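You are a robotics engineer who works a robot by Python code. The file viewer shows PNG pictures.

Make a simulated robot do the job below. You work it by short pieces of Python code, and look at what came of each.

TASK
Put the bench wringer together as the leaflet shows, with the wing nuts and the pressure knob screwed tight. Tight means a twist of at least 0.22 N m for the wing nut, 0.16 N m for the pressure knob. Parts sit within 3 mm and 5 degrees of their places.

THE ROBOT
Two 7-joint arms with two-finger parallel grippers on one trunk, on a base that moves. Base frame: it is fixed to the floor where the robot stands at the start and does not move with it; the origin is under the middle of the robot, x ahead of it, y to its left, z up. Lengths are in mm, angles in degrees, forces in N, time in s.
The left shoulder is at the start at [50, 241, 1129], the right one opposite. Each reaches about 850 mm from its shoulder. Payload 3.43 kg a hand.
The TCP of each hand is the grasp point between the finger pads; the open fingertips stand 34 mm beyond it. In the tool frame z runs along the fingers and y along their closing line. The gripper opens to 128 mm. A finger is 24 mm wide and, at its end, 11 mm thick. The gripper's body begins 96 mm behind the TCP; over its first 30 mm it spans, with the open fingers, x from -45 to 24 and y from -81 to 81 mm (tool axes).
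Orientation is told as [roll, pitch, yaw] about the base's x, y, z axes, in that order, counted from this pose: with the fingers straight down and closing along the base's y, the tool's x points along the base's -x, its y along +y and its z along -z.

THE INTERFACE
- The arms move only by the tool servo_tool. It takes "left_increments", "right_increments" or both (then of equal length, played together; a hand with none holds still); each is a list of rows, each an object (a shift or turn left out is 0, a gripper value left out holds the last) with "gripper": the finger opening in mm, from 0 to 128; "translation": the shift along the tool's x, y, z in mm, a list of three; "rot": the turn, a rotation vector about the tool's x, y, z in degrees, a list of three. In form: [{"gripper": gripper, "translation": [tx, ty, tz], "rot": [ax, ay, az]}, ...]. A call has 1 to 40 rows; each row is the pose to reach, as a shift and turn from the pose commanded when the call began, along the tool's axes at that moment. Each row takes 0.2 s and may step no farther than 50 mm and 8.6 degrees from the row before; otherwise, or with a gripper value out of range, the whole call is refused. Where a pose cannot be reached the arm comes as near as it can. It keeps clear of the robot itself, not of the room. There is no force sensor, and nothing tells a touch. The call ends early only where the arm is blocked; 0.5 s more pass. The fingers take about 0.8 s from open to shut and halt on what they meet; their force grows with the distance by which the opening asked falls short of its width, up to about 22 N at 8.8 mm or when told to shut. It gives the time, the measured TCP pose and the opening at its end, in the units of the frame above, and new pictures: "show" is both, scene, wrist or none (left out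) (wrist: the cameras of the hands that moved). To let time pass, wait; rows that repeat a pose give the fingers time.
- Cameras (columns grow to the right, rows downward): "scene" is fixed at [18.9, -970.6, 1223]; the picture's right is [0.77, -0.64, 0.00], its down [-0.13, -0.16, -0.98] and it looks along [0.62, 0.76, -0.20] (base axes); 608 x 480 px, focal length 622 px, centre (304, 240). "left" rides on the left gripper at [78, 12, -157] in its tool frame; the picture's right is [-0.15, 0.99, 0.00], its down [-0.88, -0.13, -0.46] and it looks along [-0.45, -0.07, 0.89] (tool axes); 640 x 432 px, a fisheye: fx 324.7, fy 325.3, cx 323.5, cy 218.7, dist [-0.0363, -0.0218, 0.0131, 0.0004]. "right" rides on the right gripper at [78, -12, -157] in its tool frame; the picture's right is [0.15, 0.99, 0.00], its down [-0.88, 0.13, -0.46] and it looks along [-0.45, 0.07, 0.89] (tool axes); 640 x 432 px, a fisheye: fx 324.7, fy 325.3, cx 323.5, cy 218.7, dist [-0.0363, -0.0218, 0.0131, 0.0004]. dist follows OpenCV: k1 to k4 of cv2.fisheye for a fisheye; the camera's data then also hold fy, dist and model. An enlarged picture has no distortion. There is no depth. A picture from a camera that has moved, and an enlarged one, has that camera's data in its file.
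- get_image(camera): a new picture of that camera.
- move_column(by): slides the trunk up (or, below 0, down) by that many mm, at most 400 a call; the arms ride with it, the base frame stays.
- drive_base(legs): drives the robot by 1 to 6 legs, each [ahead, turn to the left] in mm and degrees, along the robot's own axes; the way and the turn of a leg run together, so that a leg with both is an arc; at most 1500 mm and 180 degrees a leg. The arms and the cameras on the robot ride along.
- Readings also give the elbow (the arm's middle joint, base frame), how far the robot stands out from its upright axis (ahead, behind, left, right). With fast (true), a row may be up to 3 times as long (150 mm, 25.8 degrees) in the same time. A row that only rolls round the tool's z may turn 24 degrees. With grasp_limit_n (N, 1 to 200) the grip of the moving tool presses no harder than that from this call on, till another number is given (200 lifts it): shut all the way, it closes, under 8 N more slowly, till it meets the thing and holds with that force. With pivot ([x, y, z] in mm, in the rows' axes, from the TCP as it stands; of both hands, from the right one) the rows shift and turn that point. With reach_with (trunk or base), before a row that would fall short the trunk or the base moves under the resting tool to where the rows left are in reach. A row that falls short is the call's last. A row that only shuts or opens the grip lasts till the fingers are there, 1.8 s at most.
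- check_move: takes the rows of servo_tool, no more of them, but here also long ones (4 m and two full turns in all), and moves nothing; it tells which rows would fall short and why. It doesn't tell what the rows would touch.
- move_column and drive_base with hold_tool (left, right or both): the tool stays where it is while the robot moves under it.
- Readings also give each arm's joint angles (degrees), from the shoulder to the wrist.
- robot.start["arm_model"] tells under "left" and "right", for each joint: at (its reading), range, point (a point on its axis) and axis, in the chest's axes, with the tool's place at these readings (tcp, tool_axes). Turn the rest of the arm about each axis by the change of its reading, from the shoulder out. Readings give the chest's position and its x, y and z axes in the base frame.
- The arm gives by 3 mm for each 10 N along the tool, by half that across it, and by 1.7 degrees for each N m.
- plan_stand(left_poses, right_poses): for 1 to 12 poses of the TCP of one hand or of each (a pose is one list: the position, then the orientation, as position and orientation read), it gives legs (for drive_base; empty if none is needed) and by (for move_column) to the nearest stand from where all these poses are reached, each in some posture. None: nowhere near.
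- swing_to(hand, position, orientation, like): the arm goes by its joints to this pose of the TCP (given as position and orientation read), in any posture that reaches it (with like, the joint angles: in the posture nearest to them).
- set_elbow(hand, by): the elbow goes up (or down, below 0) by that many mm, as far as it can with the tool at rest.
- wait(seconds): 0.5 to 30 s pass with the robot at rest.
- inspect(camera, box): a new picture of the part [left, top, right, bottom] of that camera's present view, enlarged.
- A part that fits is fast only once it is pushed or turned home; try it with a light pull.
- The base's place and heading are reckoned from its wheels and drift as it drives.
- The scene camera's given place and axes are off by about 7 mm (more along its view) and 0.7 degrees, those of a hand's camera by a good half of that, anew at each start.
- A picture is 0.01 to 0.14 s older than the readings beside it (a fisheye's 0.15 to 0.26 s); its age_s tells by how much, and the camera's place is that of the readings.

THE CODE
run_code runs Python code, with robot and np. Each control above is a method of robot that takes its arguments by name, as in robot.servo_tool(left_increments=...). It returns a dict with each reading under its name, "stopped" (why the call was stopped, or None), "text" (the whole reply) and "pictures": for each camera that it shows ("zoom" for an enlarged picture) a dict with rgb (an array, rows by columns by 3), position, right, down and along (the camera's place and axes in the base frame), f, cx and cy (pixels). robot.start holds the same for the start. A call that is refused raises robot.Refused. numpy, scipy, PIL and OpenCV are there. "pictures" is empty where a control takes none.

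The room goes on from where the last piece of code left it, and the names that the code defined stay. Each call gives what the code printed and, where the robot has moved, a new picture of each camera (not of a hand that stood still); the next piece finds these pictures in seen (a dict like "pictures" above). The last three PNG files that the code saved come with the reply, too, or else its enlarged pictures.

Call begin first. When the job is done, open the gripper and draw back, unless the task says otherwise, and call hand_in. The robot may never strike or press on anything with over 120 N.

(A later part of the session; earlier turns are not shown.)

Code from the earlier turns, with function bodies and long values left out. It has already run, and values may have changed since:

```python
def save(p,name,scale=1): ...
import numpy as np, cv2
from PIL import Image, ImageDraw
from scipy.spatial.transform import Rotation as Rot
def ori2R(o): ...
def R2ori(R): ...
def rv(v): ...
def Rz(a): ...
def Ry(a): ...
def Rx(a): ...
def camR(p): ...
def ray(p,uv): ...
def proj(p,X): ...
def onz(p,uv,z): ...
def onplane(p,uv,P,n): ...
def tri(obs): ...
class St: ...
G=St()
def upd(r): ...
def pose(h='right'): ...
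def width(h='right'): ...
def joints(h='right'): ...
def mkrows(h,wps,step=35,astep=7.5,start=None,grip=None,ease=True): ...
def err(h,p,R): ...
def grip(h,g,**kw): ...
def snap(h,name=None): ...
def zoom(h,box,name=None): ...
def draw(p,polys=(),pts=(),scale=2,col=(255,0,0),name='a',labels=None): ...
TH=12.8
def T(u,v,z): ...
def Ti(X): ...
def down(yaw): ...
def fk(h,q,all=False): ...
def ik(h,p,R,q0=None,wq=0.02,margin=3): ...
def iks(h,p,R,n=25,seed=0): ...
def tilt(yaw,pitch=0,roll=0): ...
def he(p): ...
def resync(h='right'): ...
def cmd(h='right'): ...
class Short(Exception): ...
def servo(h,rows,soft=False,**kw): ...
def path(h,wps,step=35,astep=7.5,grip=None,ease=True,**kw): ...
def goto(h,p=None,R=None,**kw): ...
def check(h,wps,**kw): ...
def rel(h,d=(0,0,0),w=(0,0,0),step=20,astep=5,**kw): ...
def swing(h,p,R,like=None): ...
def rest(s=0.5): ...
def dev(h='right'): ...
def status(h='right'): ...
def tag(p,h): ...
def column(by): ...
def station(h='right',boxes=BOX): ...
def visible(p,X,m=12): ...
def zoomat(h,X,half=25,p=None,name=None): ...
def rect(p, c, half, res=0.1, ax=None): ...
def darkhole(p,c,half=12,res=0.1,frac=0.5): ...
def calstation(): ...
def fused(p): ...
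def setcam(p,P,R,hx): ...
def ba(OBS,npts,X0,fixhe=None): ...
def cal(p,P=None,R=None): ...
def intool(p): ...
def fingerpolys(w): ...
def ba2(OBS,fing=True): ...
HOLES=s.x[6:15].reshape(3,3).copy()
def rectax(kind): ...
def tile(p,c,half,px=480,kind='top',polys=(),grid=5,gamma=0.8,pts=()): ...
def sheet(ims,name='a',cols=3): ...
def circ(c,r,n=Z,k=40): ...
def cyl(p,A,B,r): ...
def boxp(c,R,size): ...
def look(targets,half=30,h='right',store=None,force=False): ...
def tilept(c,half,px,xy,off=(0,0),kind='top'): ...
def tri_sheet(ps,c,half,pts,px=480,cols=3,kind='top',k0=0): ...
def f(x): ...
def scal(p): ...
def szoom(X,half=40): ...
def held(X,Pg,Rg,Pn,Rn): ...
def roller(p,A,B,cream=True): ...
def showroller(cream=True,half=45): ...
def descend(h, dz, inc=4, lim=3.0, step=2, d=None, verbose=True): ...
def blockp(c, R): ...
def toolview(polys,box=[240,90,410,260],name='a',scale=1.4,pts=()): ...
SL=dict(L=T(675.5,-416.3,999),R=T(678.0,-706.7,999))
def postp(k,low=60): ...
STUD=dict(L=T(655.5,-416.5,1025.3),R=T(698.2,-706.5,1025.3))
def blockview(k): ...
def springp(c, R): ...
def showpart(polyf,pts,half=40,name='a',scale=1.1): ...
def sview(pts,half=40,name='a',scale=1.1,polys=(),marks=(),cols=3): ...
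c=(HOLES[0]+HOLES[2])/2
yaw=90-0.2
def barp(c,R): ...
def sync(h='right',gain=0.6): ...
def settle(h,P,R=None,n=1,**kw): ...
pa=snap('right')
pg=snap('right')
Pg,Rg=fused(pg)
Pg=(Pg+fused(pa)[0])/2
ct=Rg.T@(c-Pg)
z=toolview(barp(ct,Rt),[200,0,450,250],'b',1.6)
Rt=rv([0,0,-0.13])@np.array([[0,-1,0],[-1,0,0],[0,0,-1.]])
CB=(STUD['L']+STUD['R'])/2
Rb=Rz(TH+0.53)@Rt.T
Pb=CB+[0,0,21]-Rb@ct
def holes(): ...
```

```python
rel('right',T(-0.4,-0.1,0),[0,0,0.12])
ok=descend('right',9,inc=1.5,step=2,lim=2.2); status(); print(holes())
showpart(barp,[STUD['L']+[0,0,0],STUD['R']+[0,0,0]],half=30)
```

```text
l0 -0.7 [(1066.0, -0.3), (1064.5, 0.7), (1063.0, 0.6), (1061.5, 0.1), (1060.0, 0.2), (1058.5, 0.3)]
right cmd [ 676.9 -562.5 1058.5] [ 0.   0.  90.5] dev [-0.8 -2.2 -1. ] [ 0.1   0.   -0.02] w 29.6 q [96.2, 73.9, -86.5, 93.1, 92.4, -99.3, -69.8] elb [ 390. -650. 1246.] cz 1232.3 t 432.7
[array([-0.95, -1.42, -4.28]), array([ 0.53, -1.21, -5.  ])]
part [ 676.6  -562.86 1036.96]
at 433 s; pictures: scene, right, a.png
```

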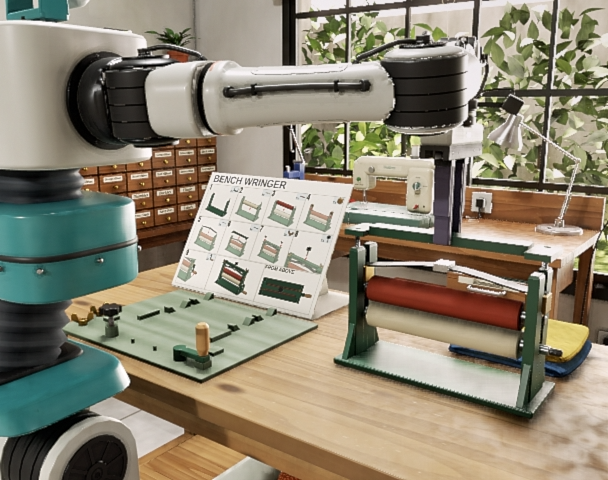

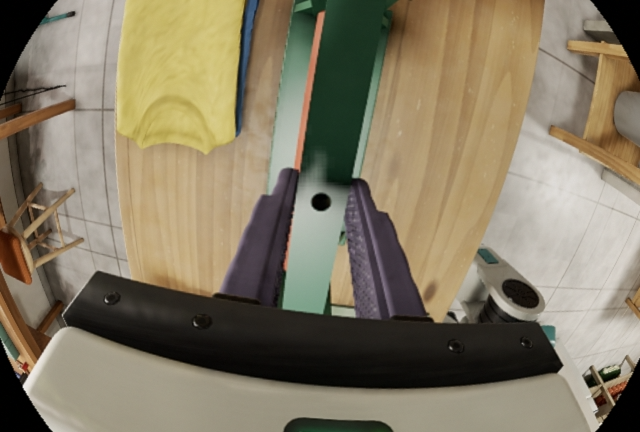

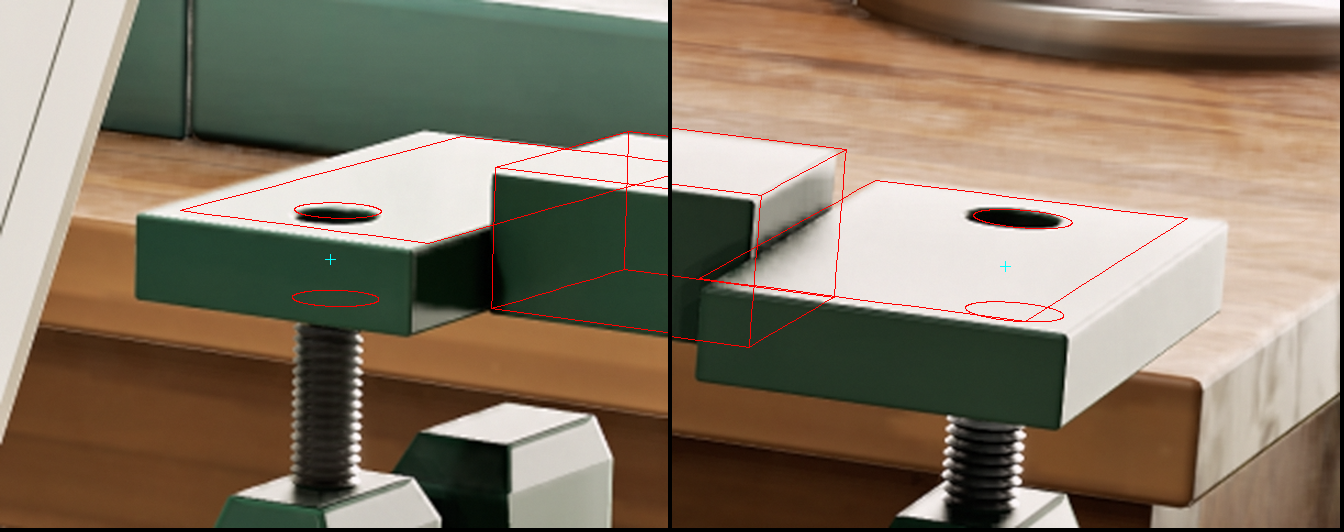

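```python
rel('right',T(0,1.2,0),[0,0,-0.15]); rest(); print(holes())
ok=descend('right',18,inc=3,step=2,lim=2.5); status(); print(holes())
if ok: ok=descend('right',7,inc=1.5,step=2,lim=2.5); status(); print(holes())
showpart(barp,[STUD['L']+[0,0,-18],STUD['R']+[0,0,-18]],half=35)
```

```text
[array([-0.71,  0.57, -4.96]), array([ 0.46,  0.73, -5.25])]
l0 -0.9 [(1055.5, -0.7), (1052.5, -0.1), (1049.5, -0.4), (1046.5, 0.7), (1043.5, 1.2), (1040.5, 2.7)]
right cmd [ 676.9 -561.3 1040.5] [ 0.   0.  90.4] dev [-0.6 -1.1  2.1] [-0.1  -0.2   0.13] w 29.6 q [94.3, 74.4, -86.9, 94.4, 91.5, -97.0, -69.0] elb [ 392. -653. 1238.] cz 1232.3 t 439.2
[array([ -0.5 ,   1.06, -20.73]), array([ -0.33,   1.07, -20.2 ])]
part [ 676.37 -560.41 1021.13]
at 439 s; pictures: scene, right, a.png
```

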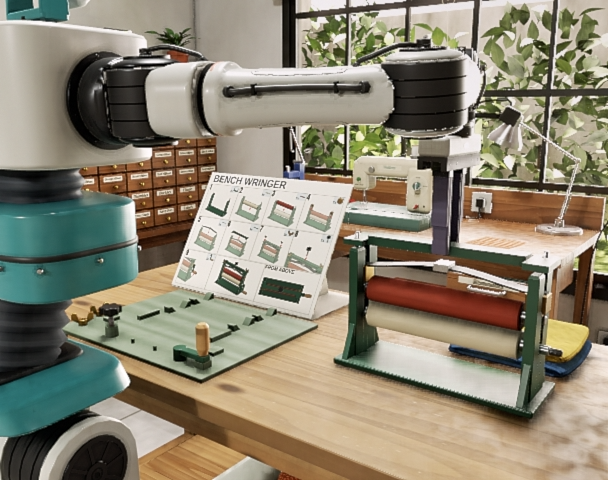

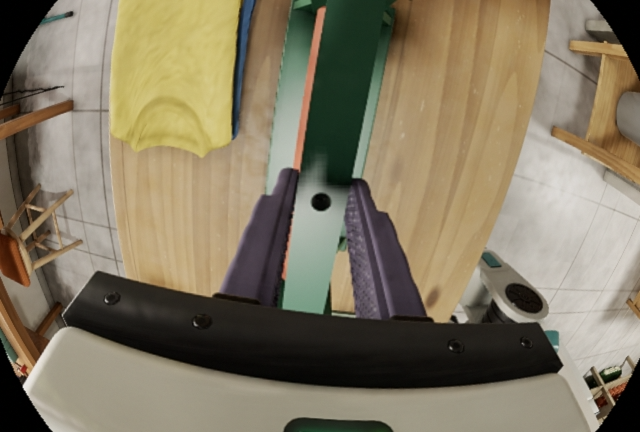

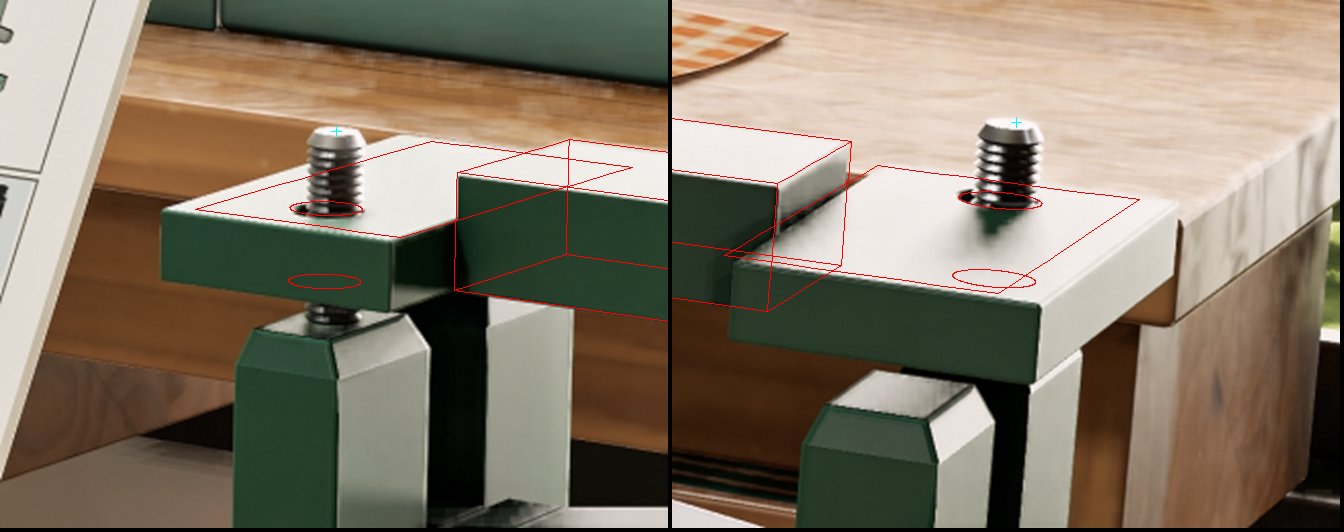

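```python
rel('right',T(0.2,-0.7,0)); rest(); status(); print(holes())
for i in range(5):
    rel('right',[0,0,-1.5]); print(dev()[0],holes())
    if dev()[0][2]>4.5: break
status()
showpart(barp,[STUD['L']+[0,0,-18],STUD['R']+[0,0,-18]],half=35)
```

```text
right cmd [ 677.1 -562.  1040.5] [ 0.   0.  90.4] dev [-0.3  0.6  0.2] [0.2  0.   0.03] w 29.6 q [94.2, 74.4, -86.9, 94.1, 91.6, -96.9, -69.2] elb [ 392. -650. 1240.] cz 1232.3 t 440.1
[array([ -0.96,   1.53, -21.37]), array([ -0.84,   1.53, -22.19])]
[0.11 0.26 1.27] [array([ -0.22,   0.89, -21.73]), array([  0.9 ,   1.05, -22.3 ])]
[-0.77 -0.46  1.17] [array([ -0.6 ,   0.41, -24.18]), array([  0.45,   0.55, -24.67])]
[-1.11 -0.59  0.37] [array([ -1.22,   0.79, -25.73]), array([ -0.33,   0.91, -25.99])]
[-1.13 -0.69  1.67] [array([ -1.24,   0.75, -25.73]), array([ -0.4 ,   0.86, -26.38])]
[-1.23 -0.66  3.07] [array([ -1.43,   0.42, -26.28]), array([ -0.75,   0.5 , -26.77])]
right cmd [ 677.1 -562.  1033. ] [ 0.   0.  90.4] dev [-1.2 -0.7  3.1] [0.2  0.   0.13] w 29.9 q [93.5, 74.3, -87.0, 93.9, 91.5, -96.2, -69.5] elb [ 392. -651. 1238.] cz 1232.6 t 442.5
part [ 675.78 -561.07 1015.08]
at 443 s; pictures: scene, right, a.png
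```

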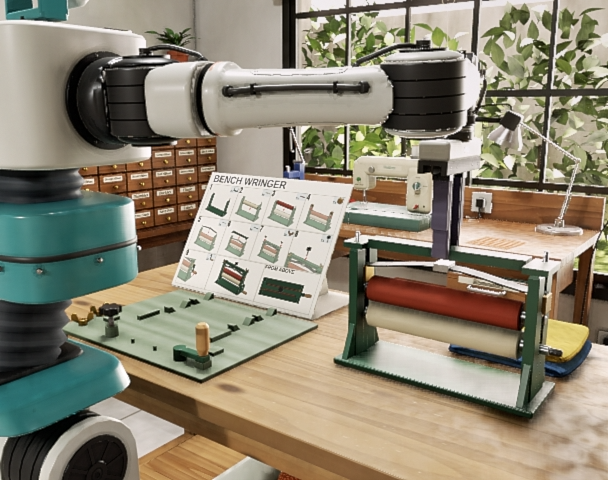

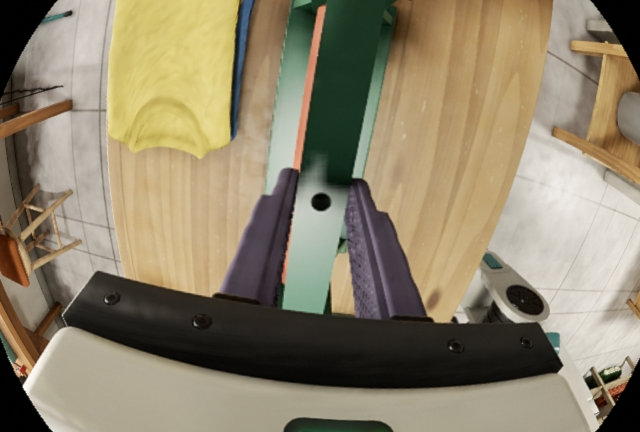

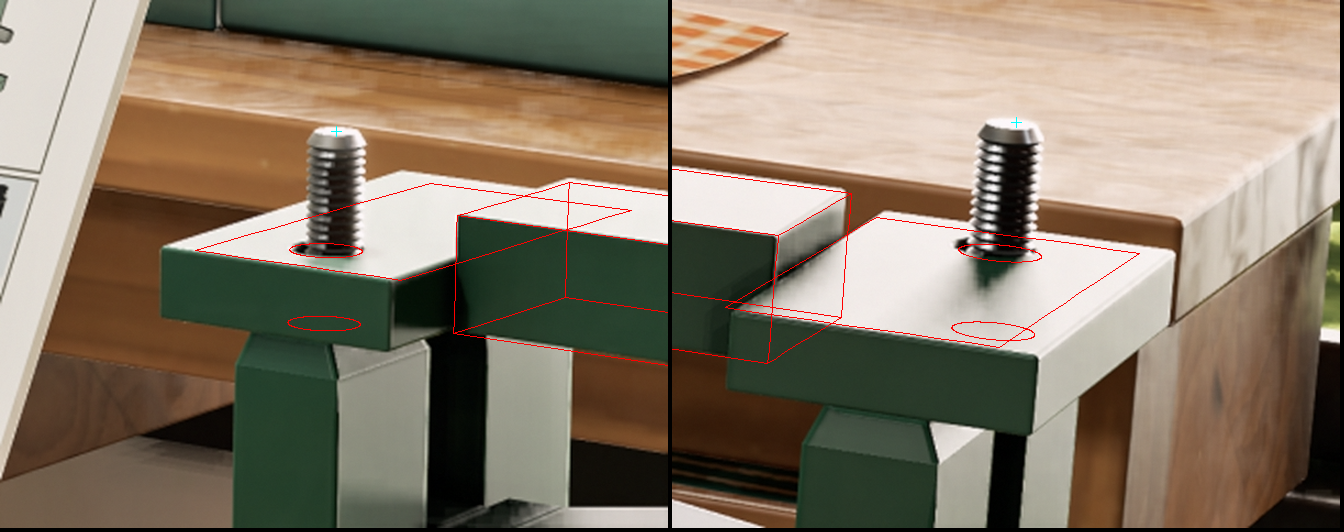

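```python
rel('right',T(0.8,-0.4,2.5)); rest(); status()
grip('right',48); rest()
goto('right',cmd()[0]*[1,1,0]+[0,0,1100],step=20,grip=48)
goto('right',T(620,-220,1070),tilt(90),grip=128)
TG=dict(n1=T(468,103,828),n2=T(527,117,828),k=T(468,-8,862))
VN={}
for P,R in [(T(560,-20,940),tilt(0)),(T(600,30,930),tilt(0)),(T(560,10,930),tilt(60)),(T(560,10,930),tilt(150)),(T(500,-40,945),tilt(140))]:
    t=check('right',[(P,R)])
    if 'every' not in t: print(t); continue
    goto('right',P,R); o=look(TG,35,store=VN); status(); print(list(o))
for k,n in zip(TG,'abc'): sheet([tile(p,TG[k],28) for p in VN[k]],n)
```

```text
right cmd [ 677.9 -562.4 1035.5] [ 0.   0.  90.4] dev [-1.7 -0.6  0.6] [0.3  0.   0.13] w 30.0 q [93.5, 74.4, -87.0, 93.9, 91.5, -96.2, -69.6] elb [ 392. -651. 1238.] cz 1232.5 t 443.4
right cmd [560. -20. 940.] [-0.  0.  0.] dev [-1.8 -1.6 -0.9] [ 0.1 -0.2  0.1] w 127.9 q [91.1, -3.3, -99.9, 95.3, 90.0, -80.0, 99.8] elb [ 592. -316. 1228.] cz 1224.9 t 453.8
['n1', 'n2', 'k']
right cmd [600.  30. 930.] [-0.  0. -0.] dev [ 0.4 -0.7 -0.1] [ 0.1 -0.1  0.1] w 127.9 q [88.3, -12.7, -99.4, 75.0, 90.6, -80.8, 89.0] elb [ 578. -270. 1210.] cz 1224.9 t 455.9
['n1', 'n2']
right cmd [560.  10. 930.] [ 0.  0. 60.] dev [ 0.2 -2.9  0.9] [ 0.07 -0.27 -0.  ] w 127.9 q [89.6, -8.9, -100.4, 88.3, 89.7, -79.7, 38.6] elb [ 587. -289. 1221.] cz 1226.3 t 458.9
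['n2', 'k']
right cmd [560.  10. 930.] [  0.   0. 150.] dev [-0.7 -1.1  2.8] [ 0.26 -0.15 -0.  ] w 127.9 q [87.9, -8.6, -99.6, 88.1, 88.0, -80.5, -51.5] elb [ 580. -285. 1219.] cz 1231.4 t 462.5
['n1', 'n2', 'k']
right cmd [500. -40. 945.] [  0.   0. 140.] dev [-2.7 -2.2 -0.5] [-0.01  0.14  0.2 ] w 127.9 q [89.2, -1.7, -98.9, 108.4, 86.5, -81.7, -28.4] elb [ 591. -324. 1224.] cz 1231.4 t 464.9
['n1', 'k']
at 465 s; pictures: scene, right, a.png, b.png, c.png
```

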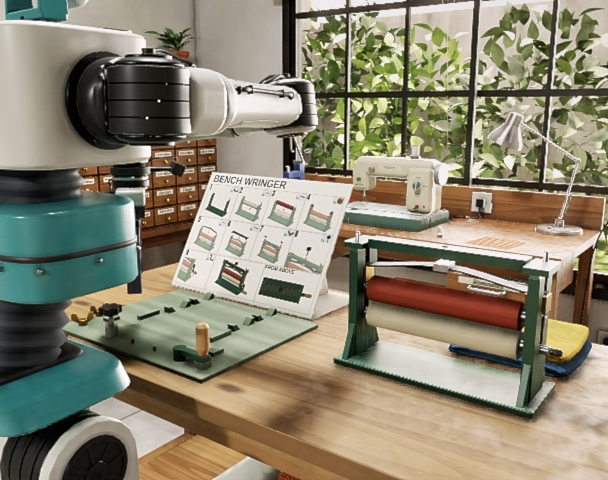

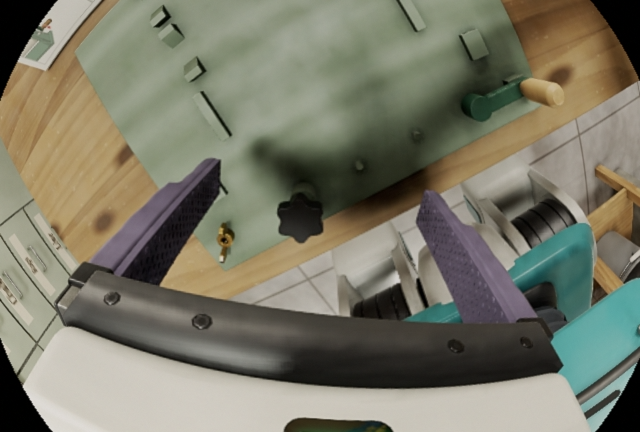

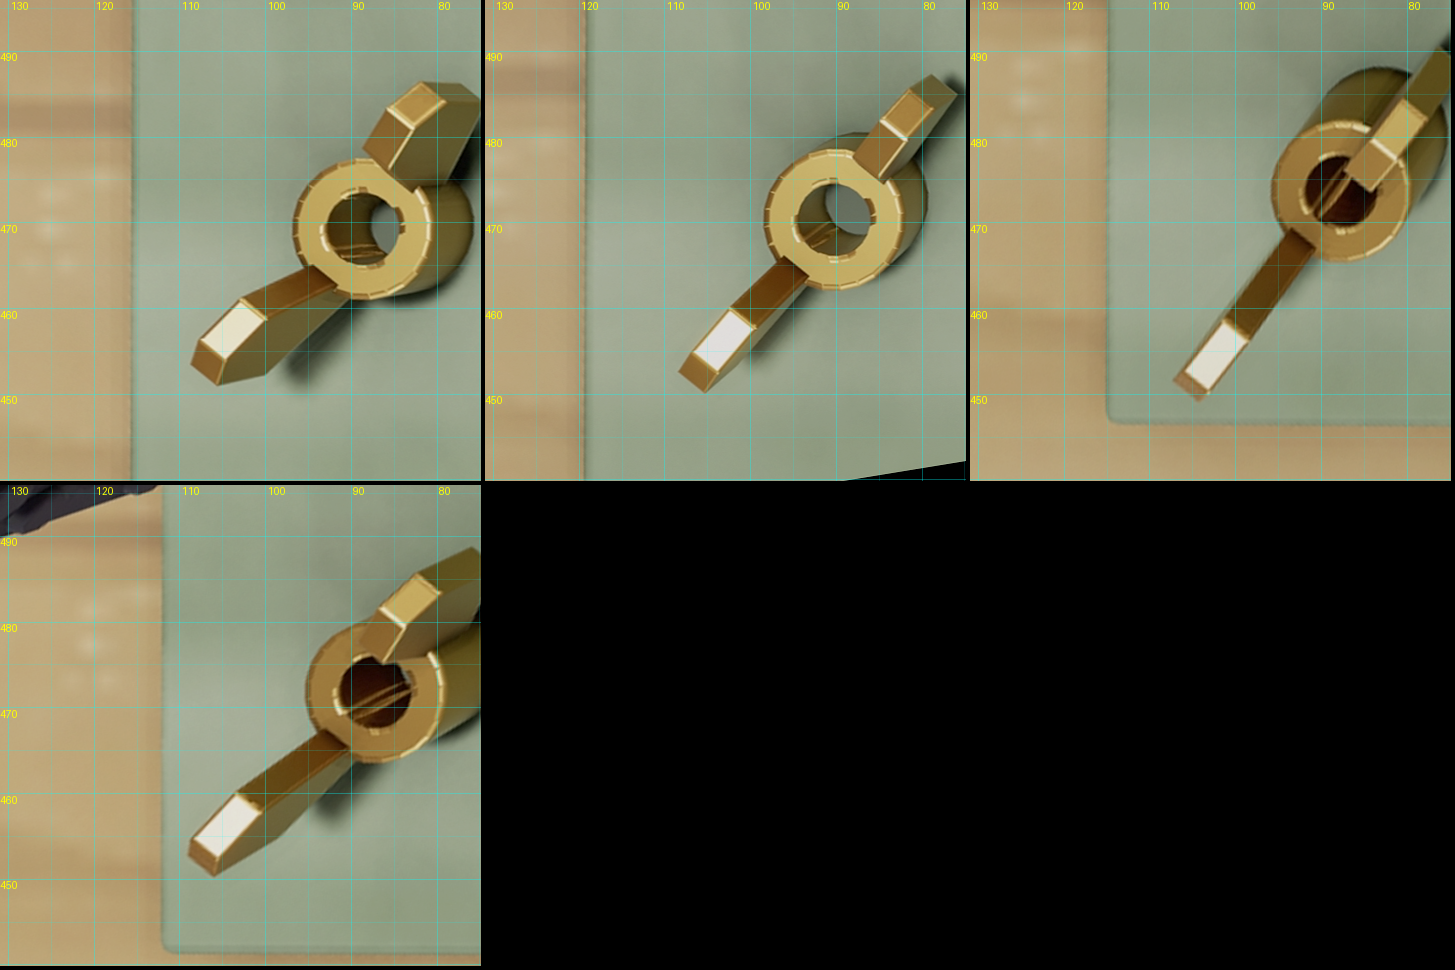

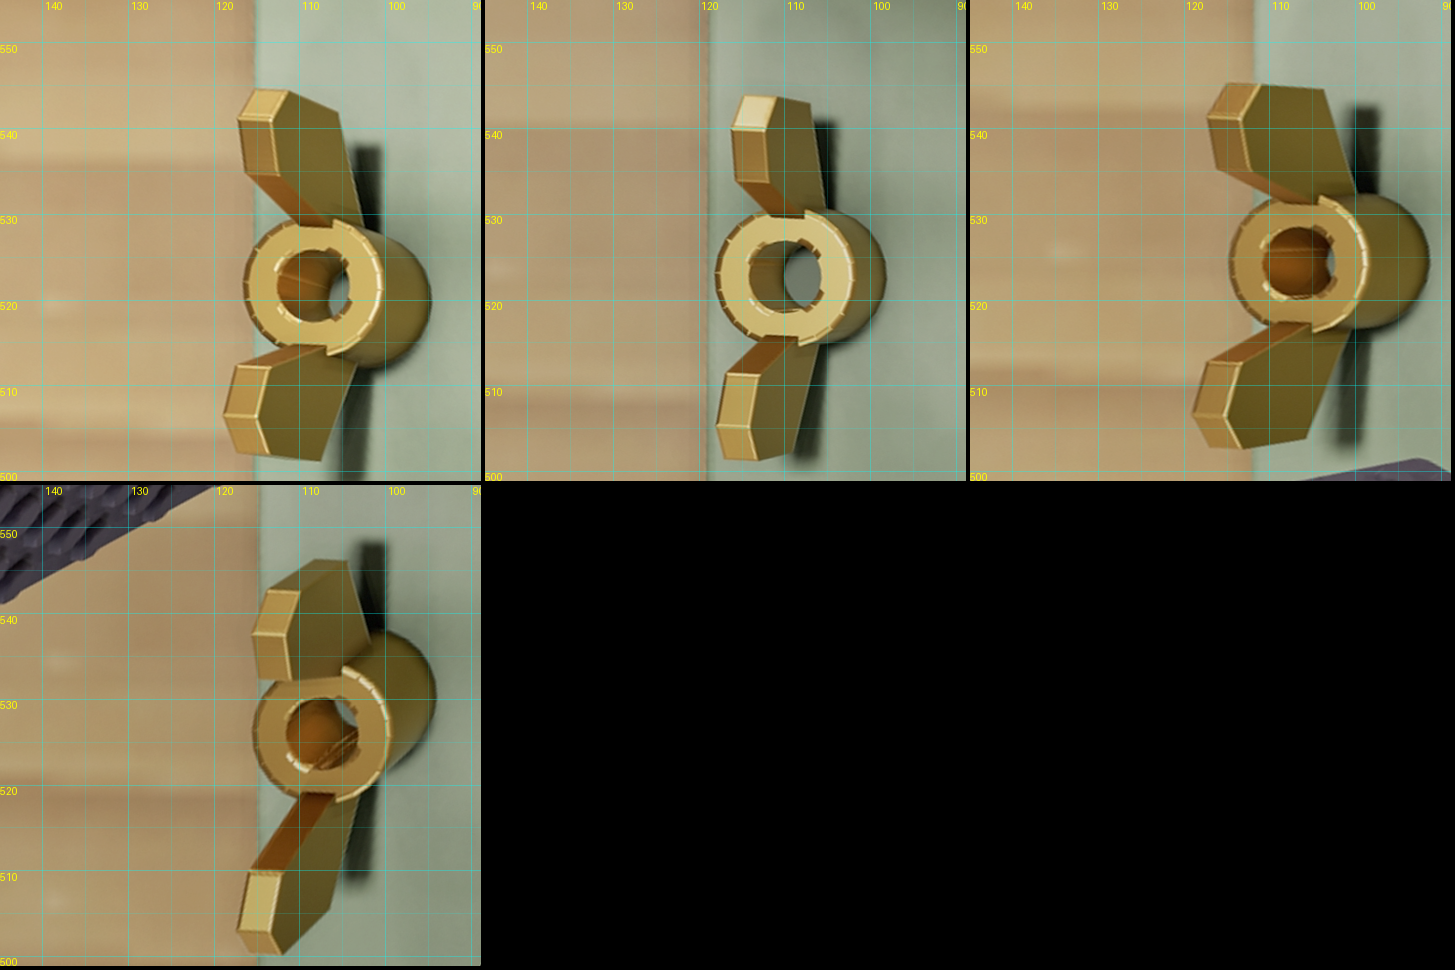

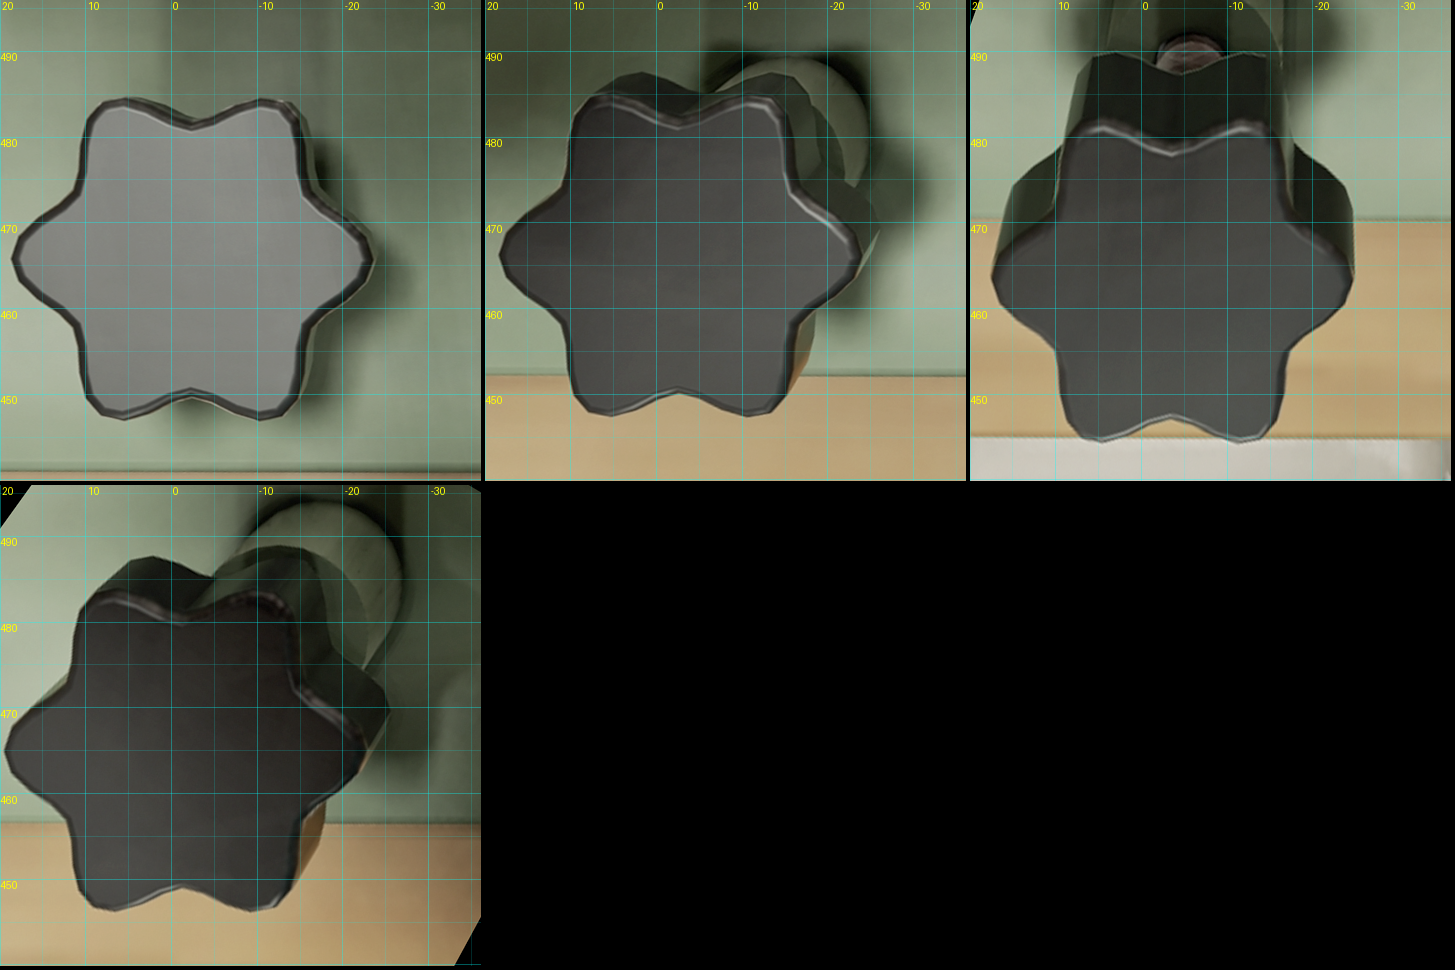

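```python
def tp(k,pts,n=''):
    X,e=tri_sheet(VN[k],TG[k],28,pts); print(k,n,Ti(X),e); return X
N1=tp('n1',[(362,229),(833,219),(1340,190),(374,692)],'boss')
N2=tp('n2',[(313,286),(785,277),(1298,262),(322,734)],'boss')
tp('n2',[(224,416),(717,426),(1192,416),(237,930)],'peak near L')
tp('n2',[(257,416),(750,427),(1226,416),(270,931)],'peak near R')
tp('n2',[(238,120),(732,129),(1207,118),(252,634)],'peak far L')
tp('n2',[(268,457),(758,461),(1242,449),(283,955)],'tip top near R')
tp('n2',[(321,461),(791,452),(1306,438),(330,909)],'tip bottom near R')
tp('n2',[(289,92),(776,97),(1261,84),(347,561)][:3],'tip top far R')
tp('n2',[(338,112),(810,103),(1324,89)],'tip bottom far R')
tp('n2',[(270,366),(758,375),(1243,361),(282,872)],'inner top near R')
a=tp('n1',[(191,365),(679,372),(1173,380),(188,855)],'tip top near')
b=tp('n1',[(420,82),(914,88),(1403,99),(416,573)],'tip top far')
KN=tp('k',[(192,258),(680,256),(1172,285),(184,751)],'knob')
for P,y in [(N2,90),(N2,-90),(N2,100)]:
    print(robot.plan_stand(right_poses=[[*map(float,P+[0,0,25]),0,0,TH+y]])['text'].replace('\n',' '))
```

```text
n1 boss [468.9   92.16 820.04] [0.26 0.51 0.93 0.31]
n2 boss [523.07 112.19 820.22] [0.51 0.76 1.15 0.91]
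n2 peak near L [506.14 115.1  833.81] [0.43 0.62 0.9  0.81]
n2 peak near R [506.09 111.27 833.87] [0.43 0.69 0.97 0.81]
n2 peak far L [539.98 113.41 833.81] [0.55 0.61 1.06 0.85]
n2 tip top near R [501.84 111.53 830.84] [0.67 0.62 1.1  0.97]
n2 tip bottom near R [501.99 111.33 820.14] [0.42 0.86 1.06 0.97]
n2 tip top far R [544.45 111.45 827.38] [0.16 0.74 0.78]
n2 tip bottom far R [544.48 111.21 816.74] [0.26 0.73 0.71]
n2 inner top near R [512.01 110.93 831.85] [0.41 0.89 1.2  0.86]
n1 tip top near [453.75 106.75 831.1 ] [0.26 0.53 0.88 0.37]
n1 tip top far [486.5   79.86 831.82] [0.45 0.21 0.81 0.43]
k knob [466.84  -3.54 866.9 ] [0.76 0.87 0.51 0.45]
legs: [[0.0, -90.0], [-75.0, 0.0], [0.0, 90.0]] by: 0.0
legs: [[0.0, -90.0], [-75.0, 0.0], [0.0, 90.0]] by: 0.0
legs: [[0.0, -90.0], [-75.0, 0.0], [0.0, 90.0]] by: 0.0
at 465 s; pictures: scene
```

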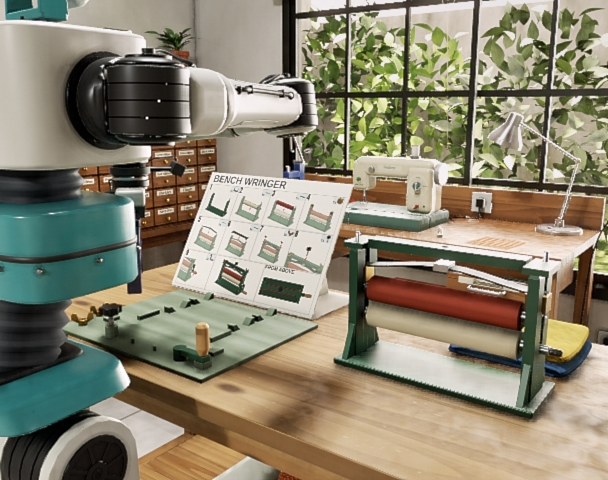

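```python
goto('right',T(580,-150,1020),tilt(90)); goto('right',T(540,-420,1100),tilt(90))
QL=np.array([90,60,-90,125,-85,88,-10.])
P=T(500,200,1000)
q1,e=ik('left',P,down(90),QL); print(q1,e)
q0=joints('left')
for s_ in np.linspace(0,1,6):
    p,R,pts=fk('left',q0+(q1-q0)*s_,True); print(round(s_,1),Ti(p).round(0),R[:,2].round(2),Ti(pts[3]).round(0),Ti(pts[5]).round(0))
for P,y in [(N2+[0,0,33],87),(N1+[0,0,33],50.6),(T(580,-70,853),90),(T(630,-70,853),90)]: print(ik('left',P,down(y),q1))
```

```text
[ 90.74  85.77 -89.53 140.59 -89.03  90.72 -36.57] 0.006722976588525002
0.0 [ 517.  341. 1108.] [-0.25 -0.13 -0.96] [ 296.  427. 1273.] [ 582.  357. 1334.]
0.2 [ 523.  316. 1080.] [-0.23 -0.06 -0.97] [ 303.  428. 1265.] [ 579.  318. 1310.]
0.4 [ 524.  290. 1055.] [-0.19 -0.01 -0.98] [ 307.  428. 1256.] [ 568.  283. 1287.]
0.6 [ 521.  261. 1033.] [-0.13  0.01 -0.99] [ 308.  428. 1247.] [ 551.  251. 1267.]
0.8 [ 513.  231. 1014.] [-0.07  0.02 -1.  ] [ 308.  429. 1239.] [ 528.  224. 1250.]
1.0 [ 500.  200. 1000.] [-0.  0. -1.] [ 305.  429. 1232.] [ 500.  200. 1236.]
(array([  69.99,   60.36, -100.38,  130.82, -116.27,   76.18,  -19.78]), np.float64(0.007157042540247906))
(array([  69.32,   59.03, -106.03,  140.04, -123.4 ,   77.67,  -44.53]), np.float64(0.007135620959623847))
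(array([  71.15,   22.09,  -96.61,  108.07, -111.02,   82.79,   -3.04]), np.float64(0.009924034168202655))
(array([  73.37,   20.12,  -96.2 ,   97.74, -107.29,   80.6 ,  -11.49]), np.float64(0.010228340896071865))
at 470 s; pictures: scene, right
```

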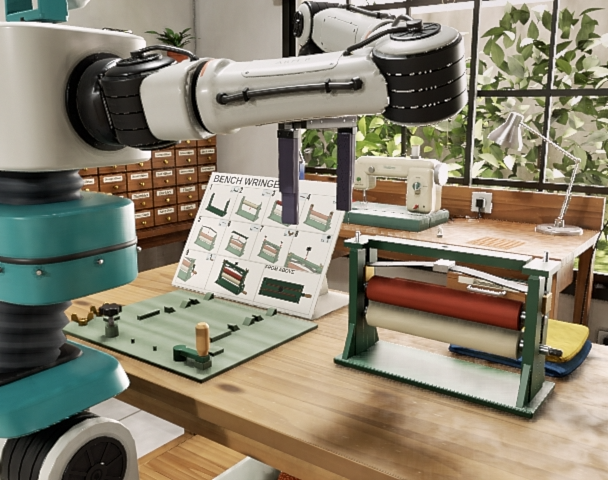

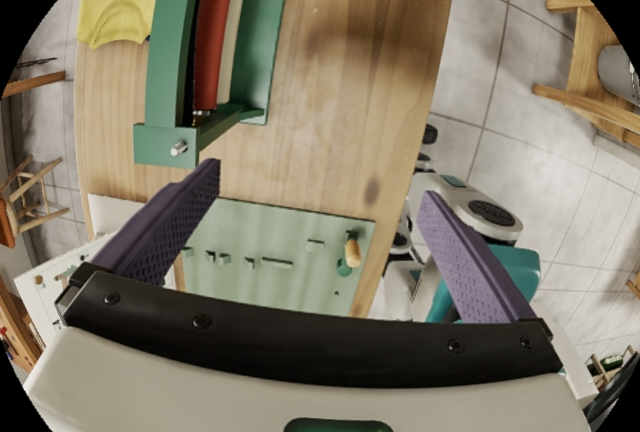

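```python
swing('left',T(520,180,1000),down(87),q1)
def lsettle(P,R,**kw):
    goto('left',P,R,**kw); rest(); resync('left'); goto('left',P,R); rest(); status('left')
goto('left',N2+[0,0,130],down(87.1),grip=56)
lsettle(N2+[0,0,62],down(87.1),step=15)
def nutp(c,R):
    # c: boss top centre; R: x along wings, z up
    out=[circ(c,8,R[:,2]),circ(c,4,R[:,2]),circ(c-11.5*R[:,2],8,R[:,2])]
    for s_ in(1,-1):
        for t in(1.9,-1.9):
            out.append([c+R@[s_*a,t,b] for a,b in [(7.5,-7),(21.2,0),(21.2,10.7),(17,13.7),(11,11.7),(6.8,0)]])
    return out
z=zoom('left',[240,90,410,260]); draw(z,nutp(N2,Rz(TH-2.9)),scale=1.0,name='a')
```

```text
left cmd [523.1 112.2 882.2] [ 0.   0.  87.1] dev [ 1.5 -1.1 -0.2] [ 0.1  -0.01 -0.1 ] w 55.9 q [78.4, 61.4, -101.7, 134.1, -109.5, 78.4, -19.1] elb [ 427.  390. 1185.] cz 1223.3 t 478.0
at 478 s; pictures: scene, left, a.png
```

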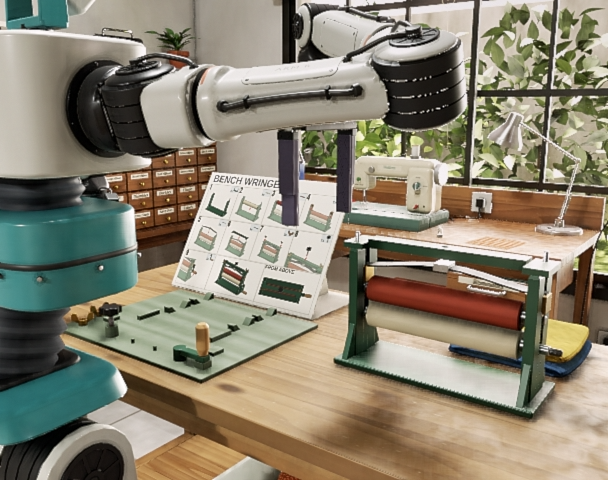

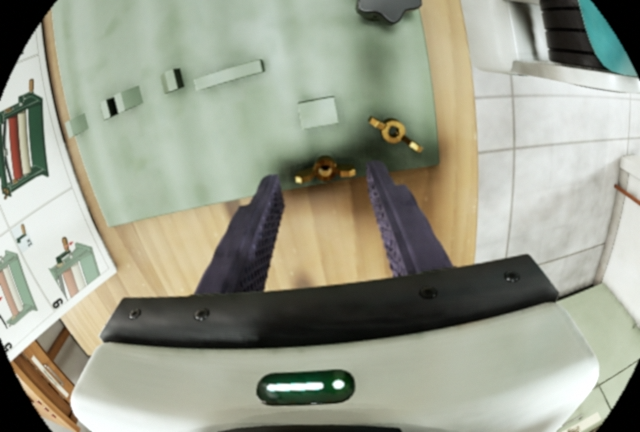

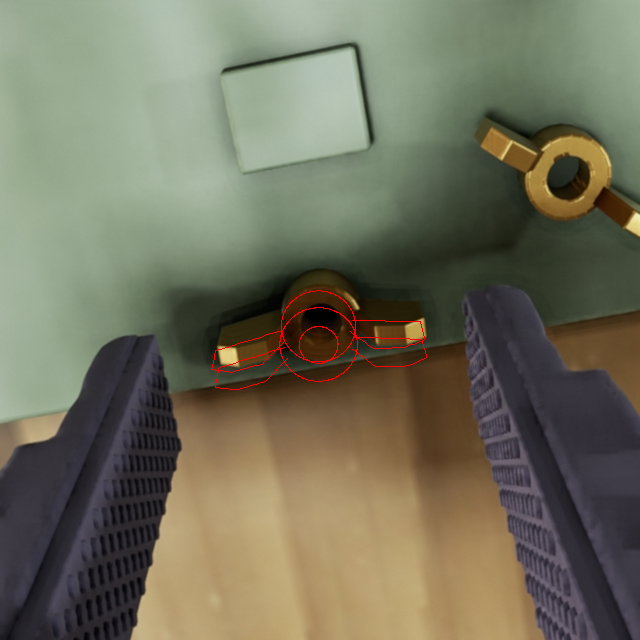

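```python
goto('left',N2+[0,0,29.5]+T(-1,0.5,0),step=10); rest(); status('left'); z0=pose('left')[0][2]
print(grip('left',0,grasp_limit_n=200)); rest()
rel('left',[0,0,15],step=5); rel('left',[0,0,55]); status('left')
save(zoom('left',[270,120,380,230]),'a')
D2=T(625,-70,820.2)
goto('left',D2+[0,0,100],down(90))
lsettle(D2+[0,0,42],down(90),step=15)
dz=pose('left')[0][2]-z0+0.8; rel('left',[0,0,-dz],step=3); rest(); status('left'); print(z0,pose('left')[0][2])
sview([D2],30,'b')
```

```text
left cmd [522.1 112.7 849.7] [ 0.   0.  87.1] dev [ 0.5 -0.4  1.6] [ 0.11  0.09 -0.1 ] w 55.9 q [74.1, 60.3, -103.9, 131.6, -115.0, 75.1, -18.8] elb [ 425.  383. 1171.] cz 1223.3 t 479.9
41.3
left cmd [522.1 112.7 919.7] [ 0.   0.  87.1] dev [-0.6  1.2  1.5] [-0.01 -0.2   0.1 ] w 41.3 q [83.7, 63.1, -99.2, 137.1, -102.9, 82.0, -19.3] elb [ 420.  390. 1203.] cz 1223.0 t 484.3
left cmd [625.  -70.  862.2] [ 0.  0. 90.] dev [ 2.4 -0.5  1.3] [-0.   0.3  0.5] w 41.3 q [77.2, 20.5, -97.3, 99.6, -103.7, 80.6, -10.0] elb [ 556.  217. 1154.] cz 1223.0 t 489.4
left cmd [625.  -70.  849.2] [ 0.  0. 90.] dev [3.  0.6 1.6] [-0.   0.4  0.4] w 41.3 q [76.0, 20.1, -98.1, 98.5, -104.8, 79.5, -10.3] elb [ 557.  218. 1147.] cz 1223.0 t 491.6
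851.3 850.8
at 492 s; pictures: scene, left, a.png, b.png
```

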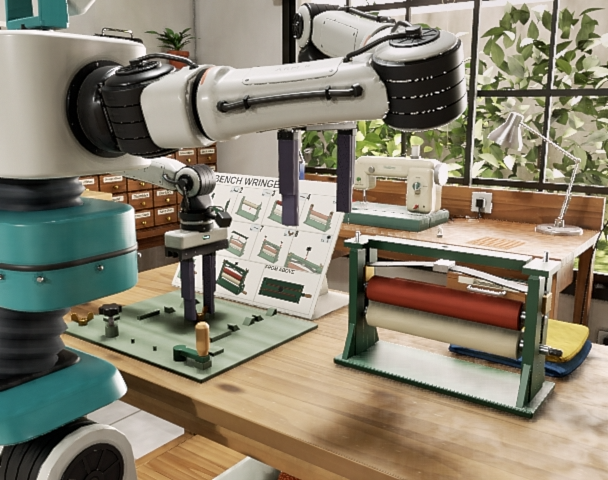

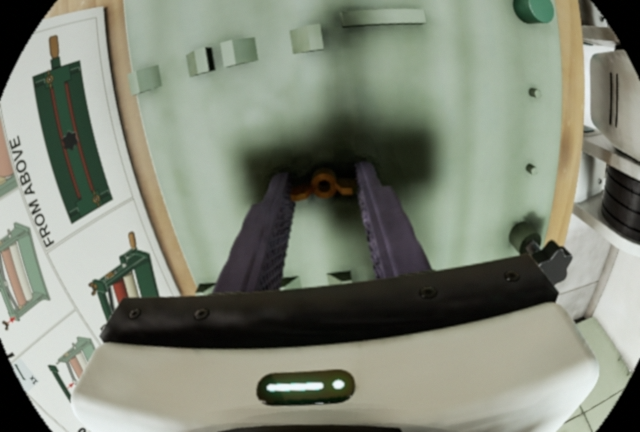

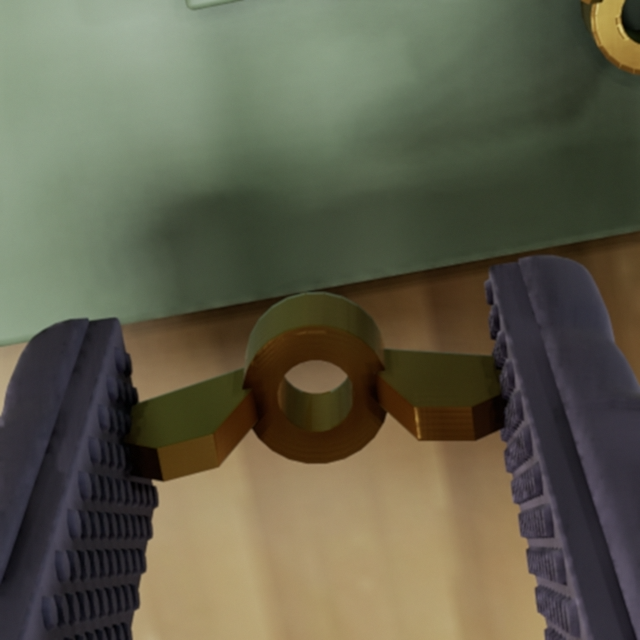

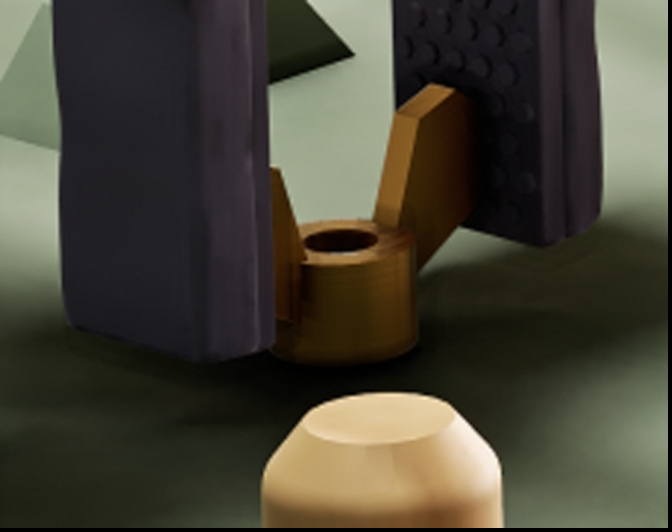

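```python
grip('left',56); rest(); rel('left',[0,0,20],step=8); rel('left',[0,0,80])
for y in (50.6,230.6):
    print(y,check('left',[(T(540,60,950),down(90 if y<100 else 160)),(N1+[0,0,130],down(y)),(N1+[0,0,29],down(y))]))
```

```text
50.6 left hand would fall short: row 6, 7 (row 6: joint 4 at its end (1 is at the shoulder); short by 18.0 mm and 9.0 degrees; another posture of the arm reaches the last pose; with reach_with the robot looks for a place from which the rows are in reach)
230.6 left hand would fall short: row 9, 10, 11 (row 9: joint 4 at its end (1 is at the shoulder); short by 4.0 mm and 2.0 degrees; another posture of the arm reaches the last pose; with reach_with the robot looks for a place from which the rows are in reach)
at 496 s; pictures: scene, left
```

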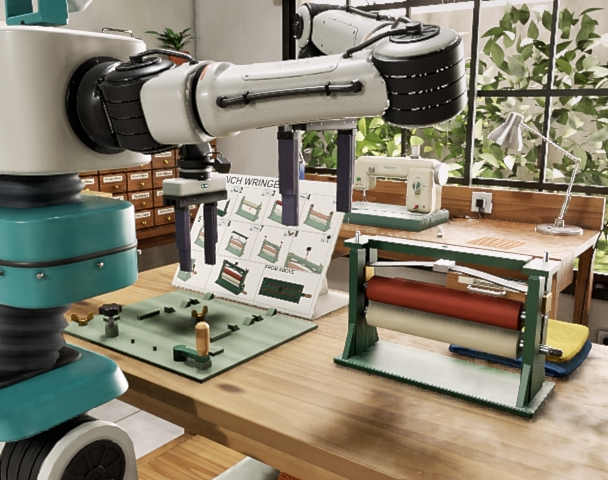

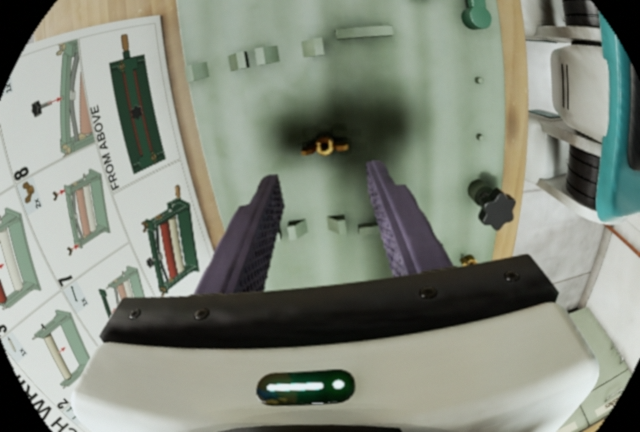

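```python
wp=[(T(560,90,920),down(70)),(T(520,100,885),down(50.6)),(N1+[0,0,60],down(50.6)),(N1+[0,0,29],down(50.6))]
t=check('left',wp); print(t)
if 'every' in t:
    path('left',wp[:2]); lsettle(*wp[2],step=15)
    z=zoom('left',[240,90,410,260]); draw(z,nutp(N1,Rz(TH-39.4)),scale=1.0,name='a')
```

```text
every row is in reach
left cmd [468.9  92.2 880. ] [ 0.   0.  50.6] dev [ 0.7 -0.9 -0.1] [-0.37  0.18 -0.1 ] w 55.8 q [74.5, 60.0, -104.4, 143.1, -117.1, 79.9, -44.5] elb [ 430.  383. 1177.] cz 1226.9 t 501.8
at 502 s; pictures: scene, left, a.png
```

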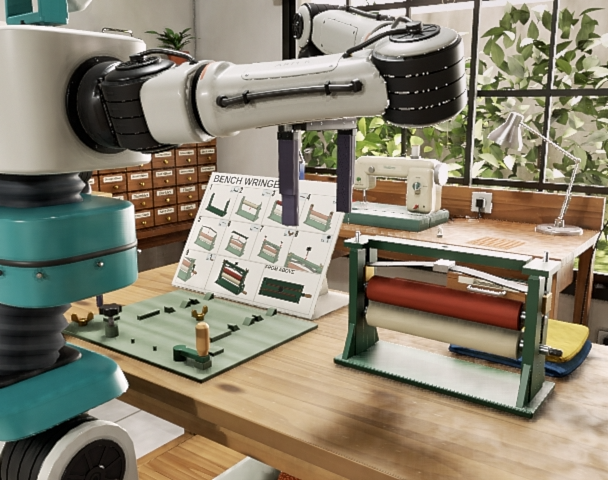

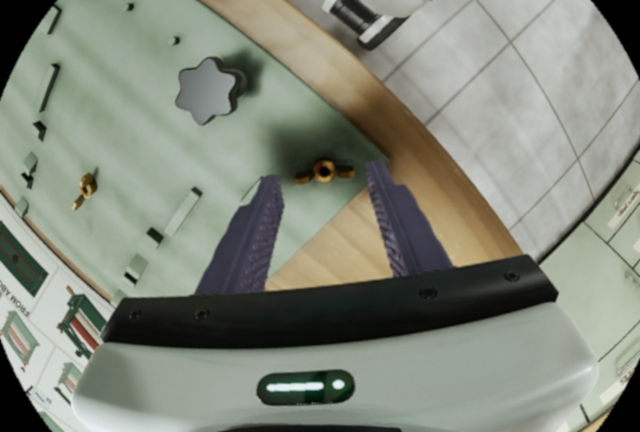

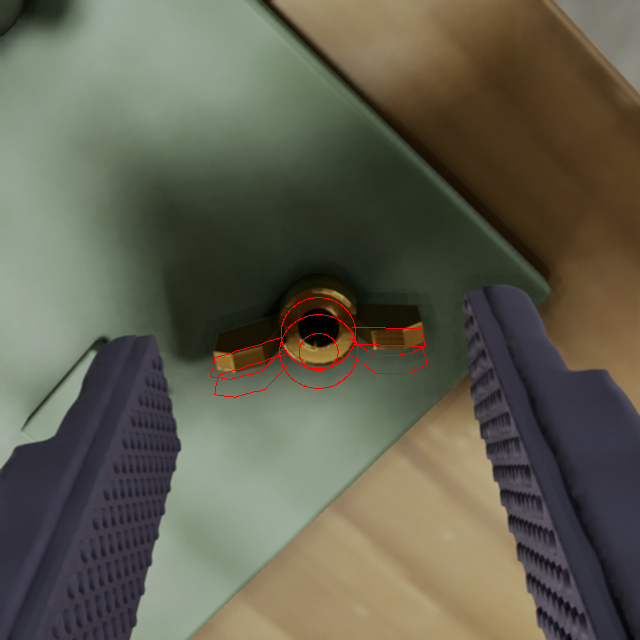

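```python
goto('left',N1+[0,0,29.5]+T(-0.5,0.5,0),step=10); rest(); status('left'); z0=pose('left')[0][2]
print(grip('left',0)); rest()
rel('left',[0,0,12],step=4); rel('left',[0,0,20]); 
path('left',[(T(520,100,900),down(60)),(T(560,60,930),down(80))]); status('left')
D1=T(545,-90,820.2)
goto('left',D1+[0,0,100],down(90))
lsettle(D1+[0,0,42],down(90),step=15)
dz=pose('left')[0][2]-z0+1.0; rel('left',[0,0,-dz],step=3); rest(); status('left'); print(z0,pose('left')[0][2])
grip('left',56); rest(); rel('left',[0,0,20],step=8); rel('left',[0,0,90])
wp=[(T(570,120,1020),down(90)),(T(480,330,1020),down(90))]
t=check('left',wp); print(t)
if 'every' in t: path('left',wp)
status('left')
```

```text
left cmd [468.4  92.7 849.5] [ 0.   0.  50.6] dev [3.  0.3 1.6] [-0.27 -0.17 -0.1 ] w 55.6 q [70.5, 59.4, -106.6, 139.9, -122.8, 76.9, -45.2] elb [ 427.  384. 1166.] cz 1226.9 t 503.7
41.0
left cmd [560.  60. 930.] [ 0.  0. 80.] dev [ 2.5  1.2 -0.4] [-0.  -0.  -0.3] w 41.0 q [82.2, 49.4, -94.7, 127.7, -100.6, 84.7, -22.6] elb [ 478.  348. 1197.] cz 1228.2 t 509.2
left cmd [545.  -90.  862.2] [ 0.  0. 90.] dev [-0.4 -0.9 -0.8] [-0.3  0.1  0.3] w 41.0 q [74.1, 18.5, -99.5, 113.2, -109.8, 82.8, 6.0] elb [ 553.  206. 1141.] cz 1226.1 t 514.1
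left cmd [545.  -90.  850.9] [ 0.  0. 90.] dev [-1.   0.5  0.2] [-0.2  0.1  0.3] w 41.0 q [73.1, 18.2, -100.4, 112.4, -111.0, 82.0, 5.9] elb [ 553.  206. 1134.] cz 1226.1 t 516.1
851.1 851.1
every row is in reach
left cmd [ 480.  330. 1020.] [ 0.  0. 90.] dev [-1.2 -0.9  0. ] [ 0.1 -0.4  0.1] w 56.2 q [87.3, 106.5, -80.8, 129.7, -85.4, 94.5, -67.9] elb [ 192.  421. 1231.] cz 1225.1 t 524.3
at 524 s; pictures: scene, left
```

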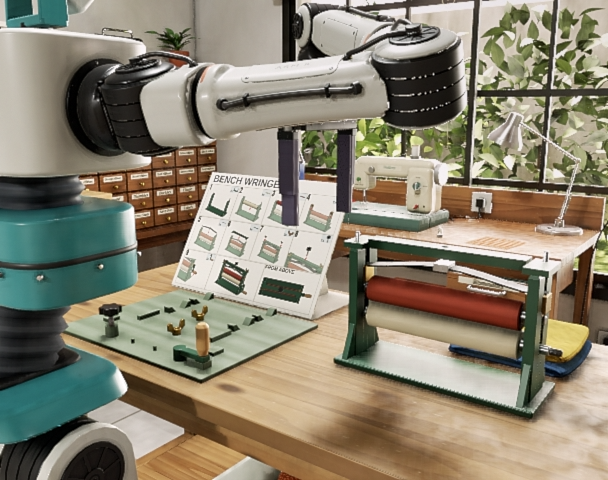

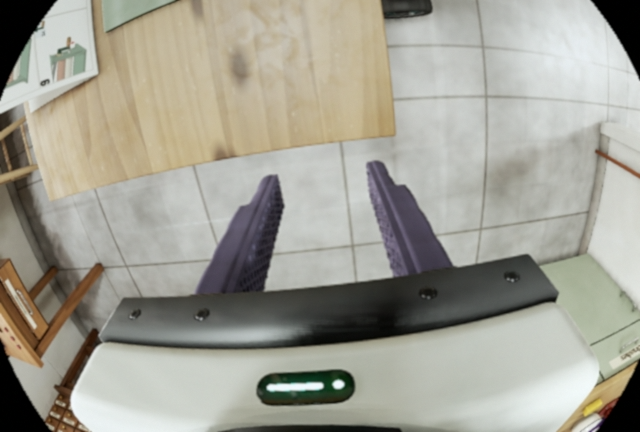

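```python
goto('right',T(560,-200,1040),tilt(90),grip=56)
goto('right',D1+[0,0,110],tilt(90))
print(settle('right',D1+[0,0,62],tilt(90),step=15)); rest(); status()
z=cal(zoom('right',[270,120,380,230]))
sheet([tile(z,D1,28,700,polys=nutp(D1,Rz(TH)))],'a')
```

```text
(array([-1.3, -1.4,  0.5]), array([ 0.02, -0.21,  0.32]))
right cmd [545.  -90.  882.2] [ 0.  0. 90.] dev [-0.4 -1.8  0.2] [-0.1 -0.2 -0.2] w 56.5 q [85.4, 8.1, -105.6, 107.8, 80.3, -76.1, 13.1] elb [ 590. -378. 1197.] cz 1225.1 t 532.0
at 532 s; pictures: scene, right, a.png
```

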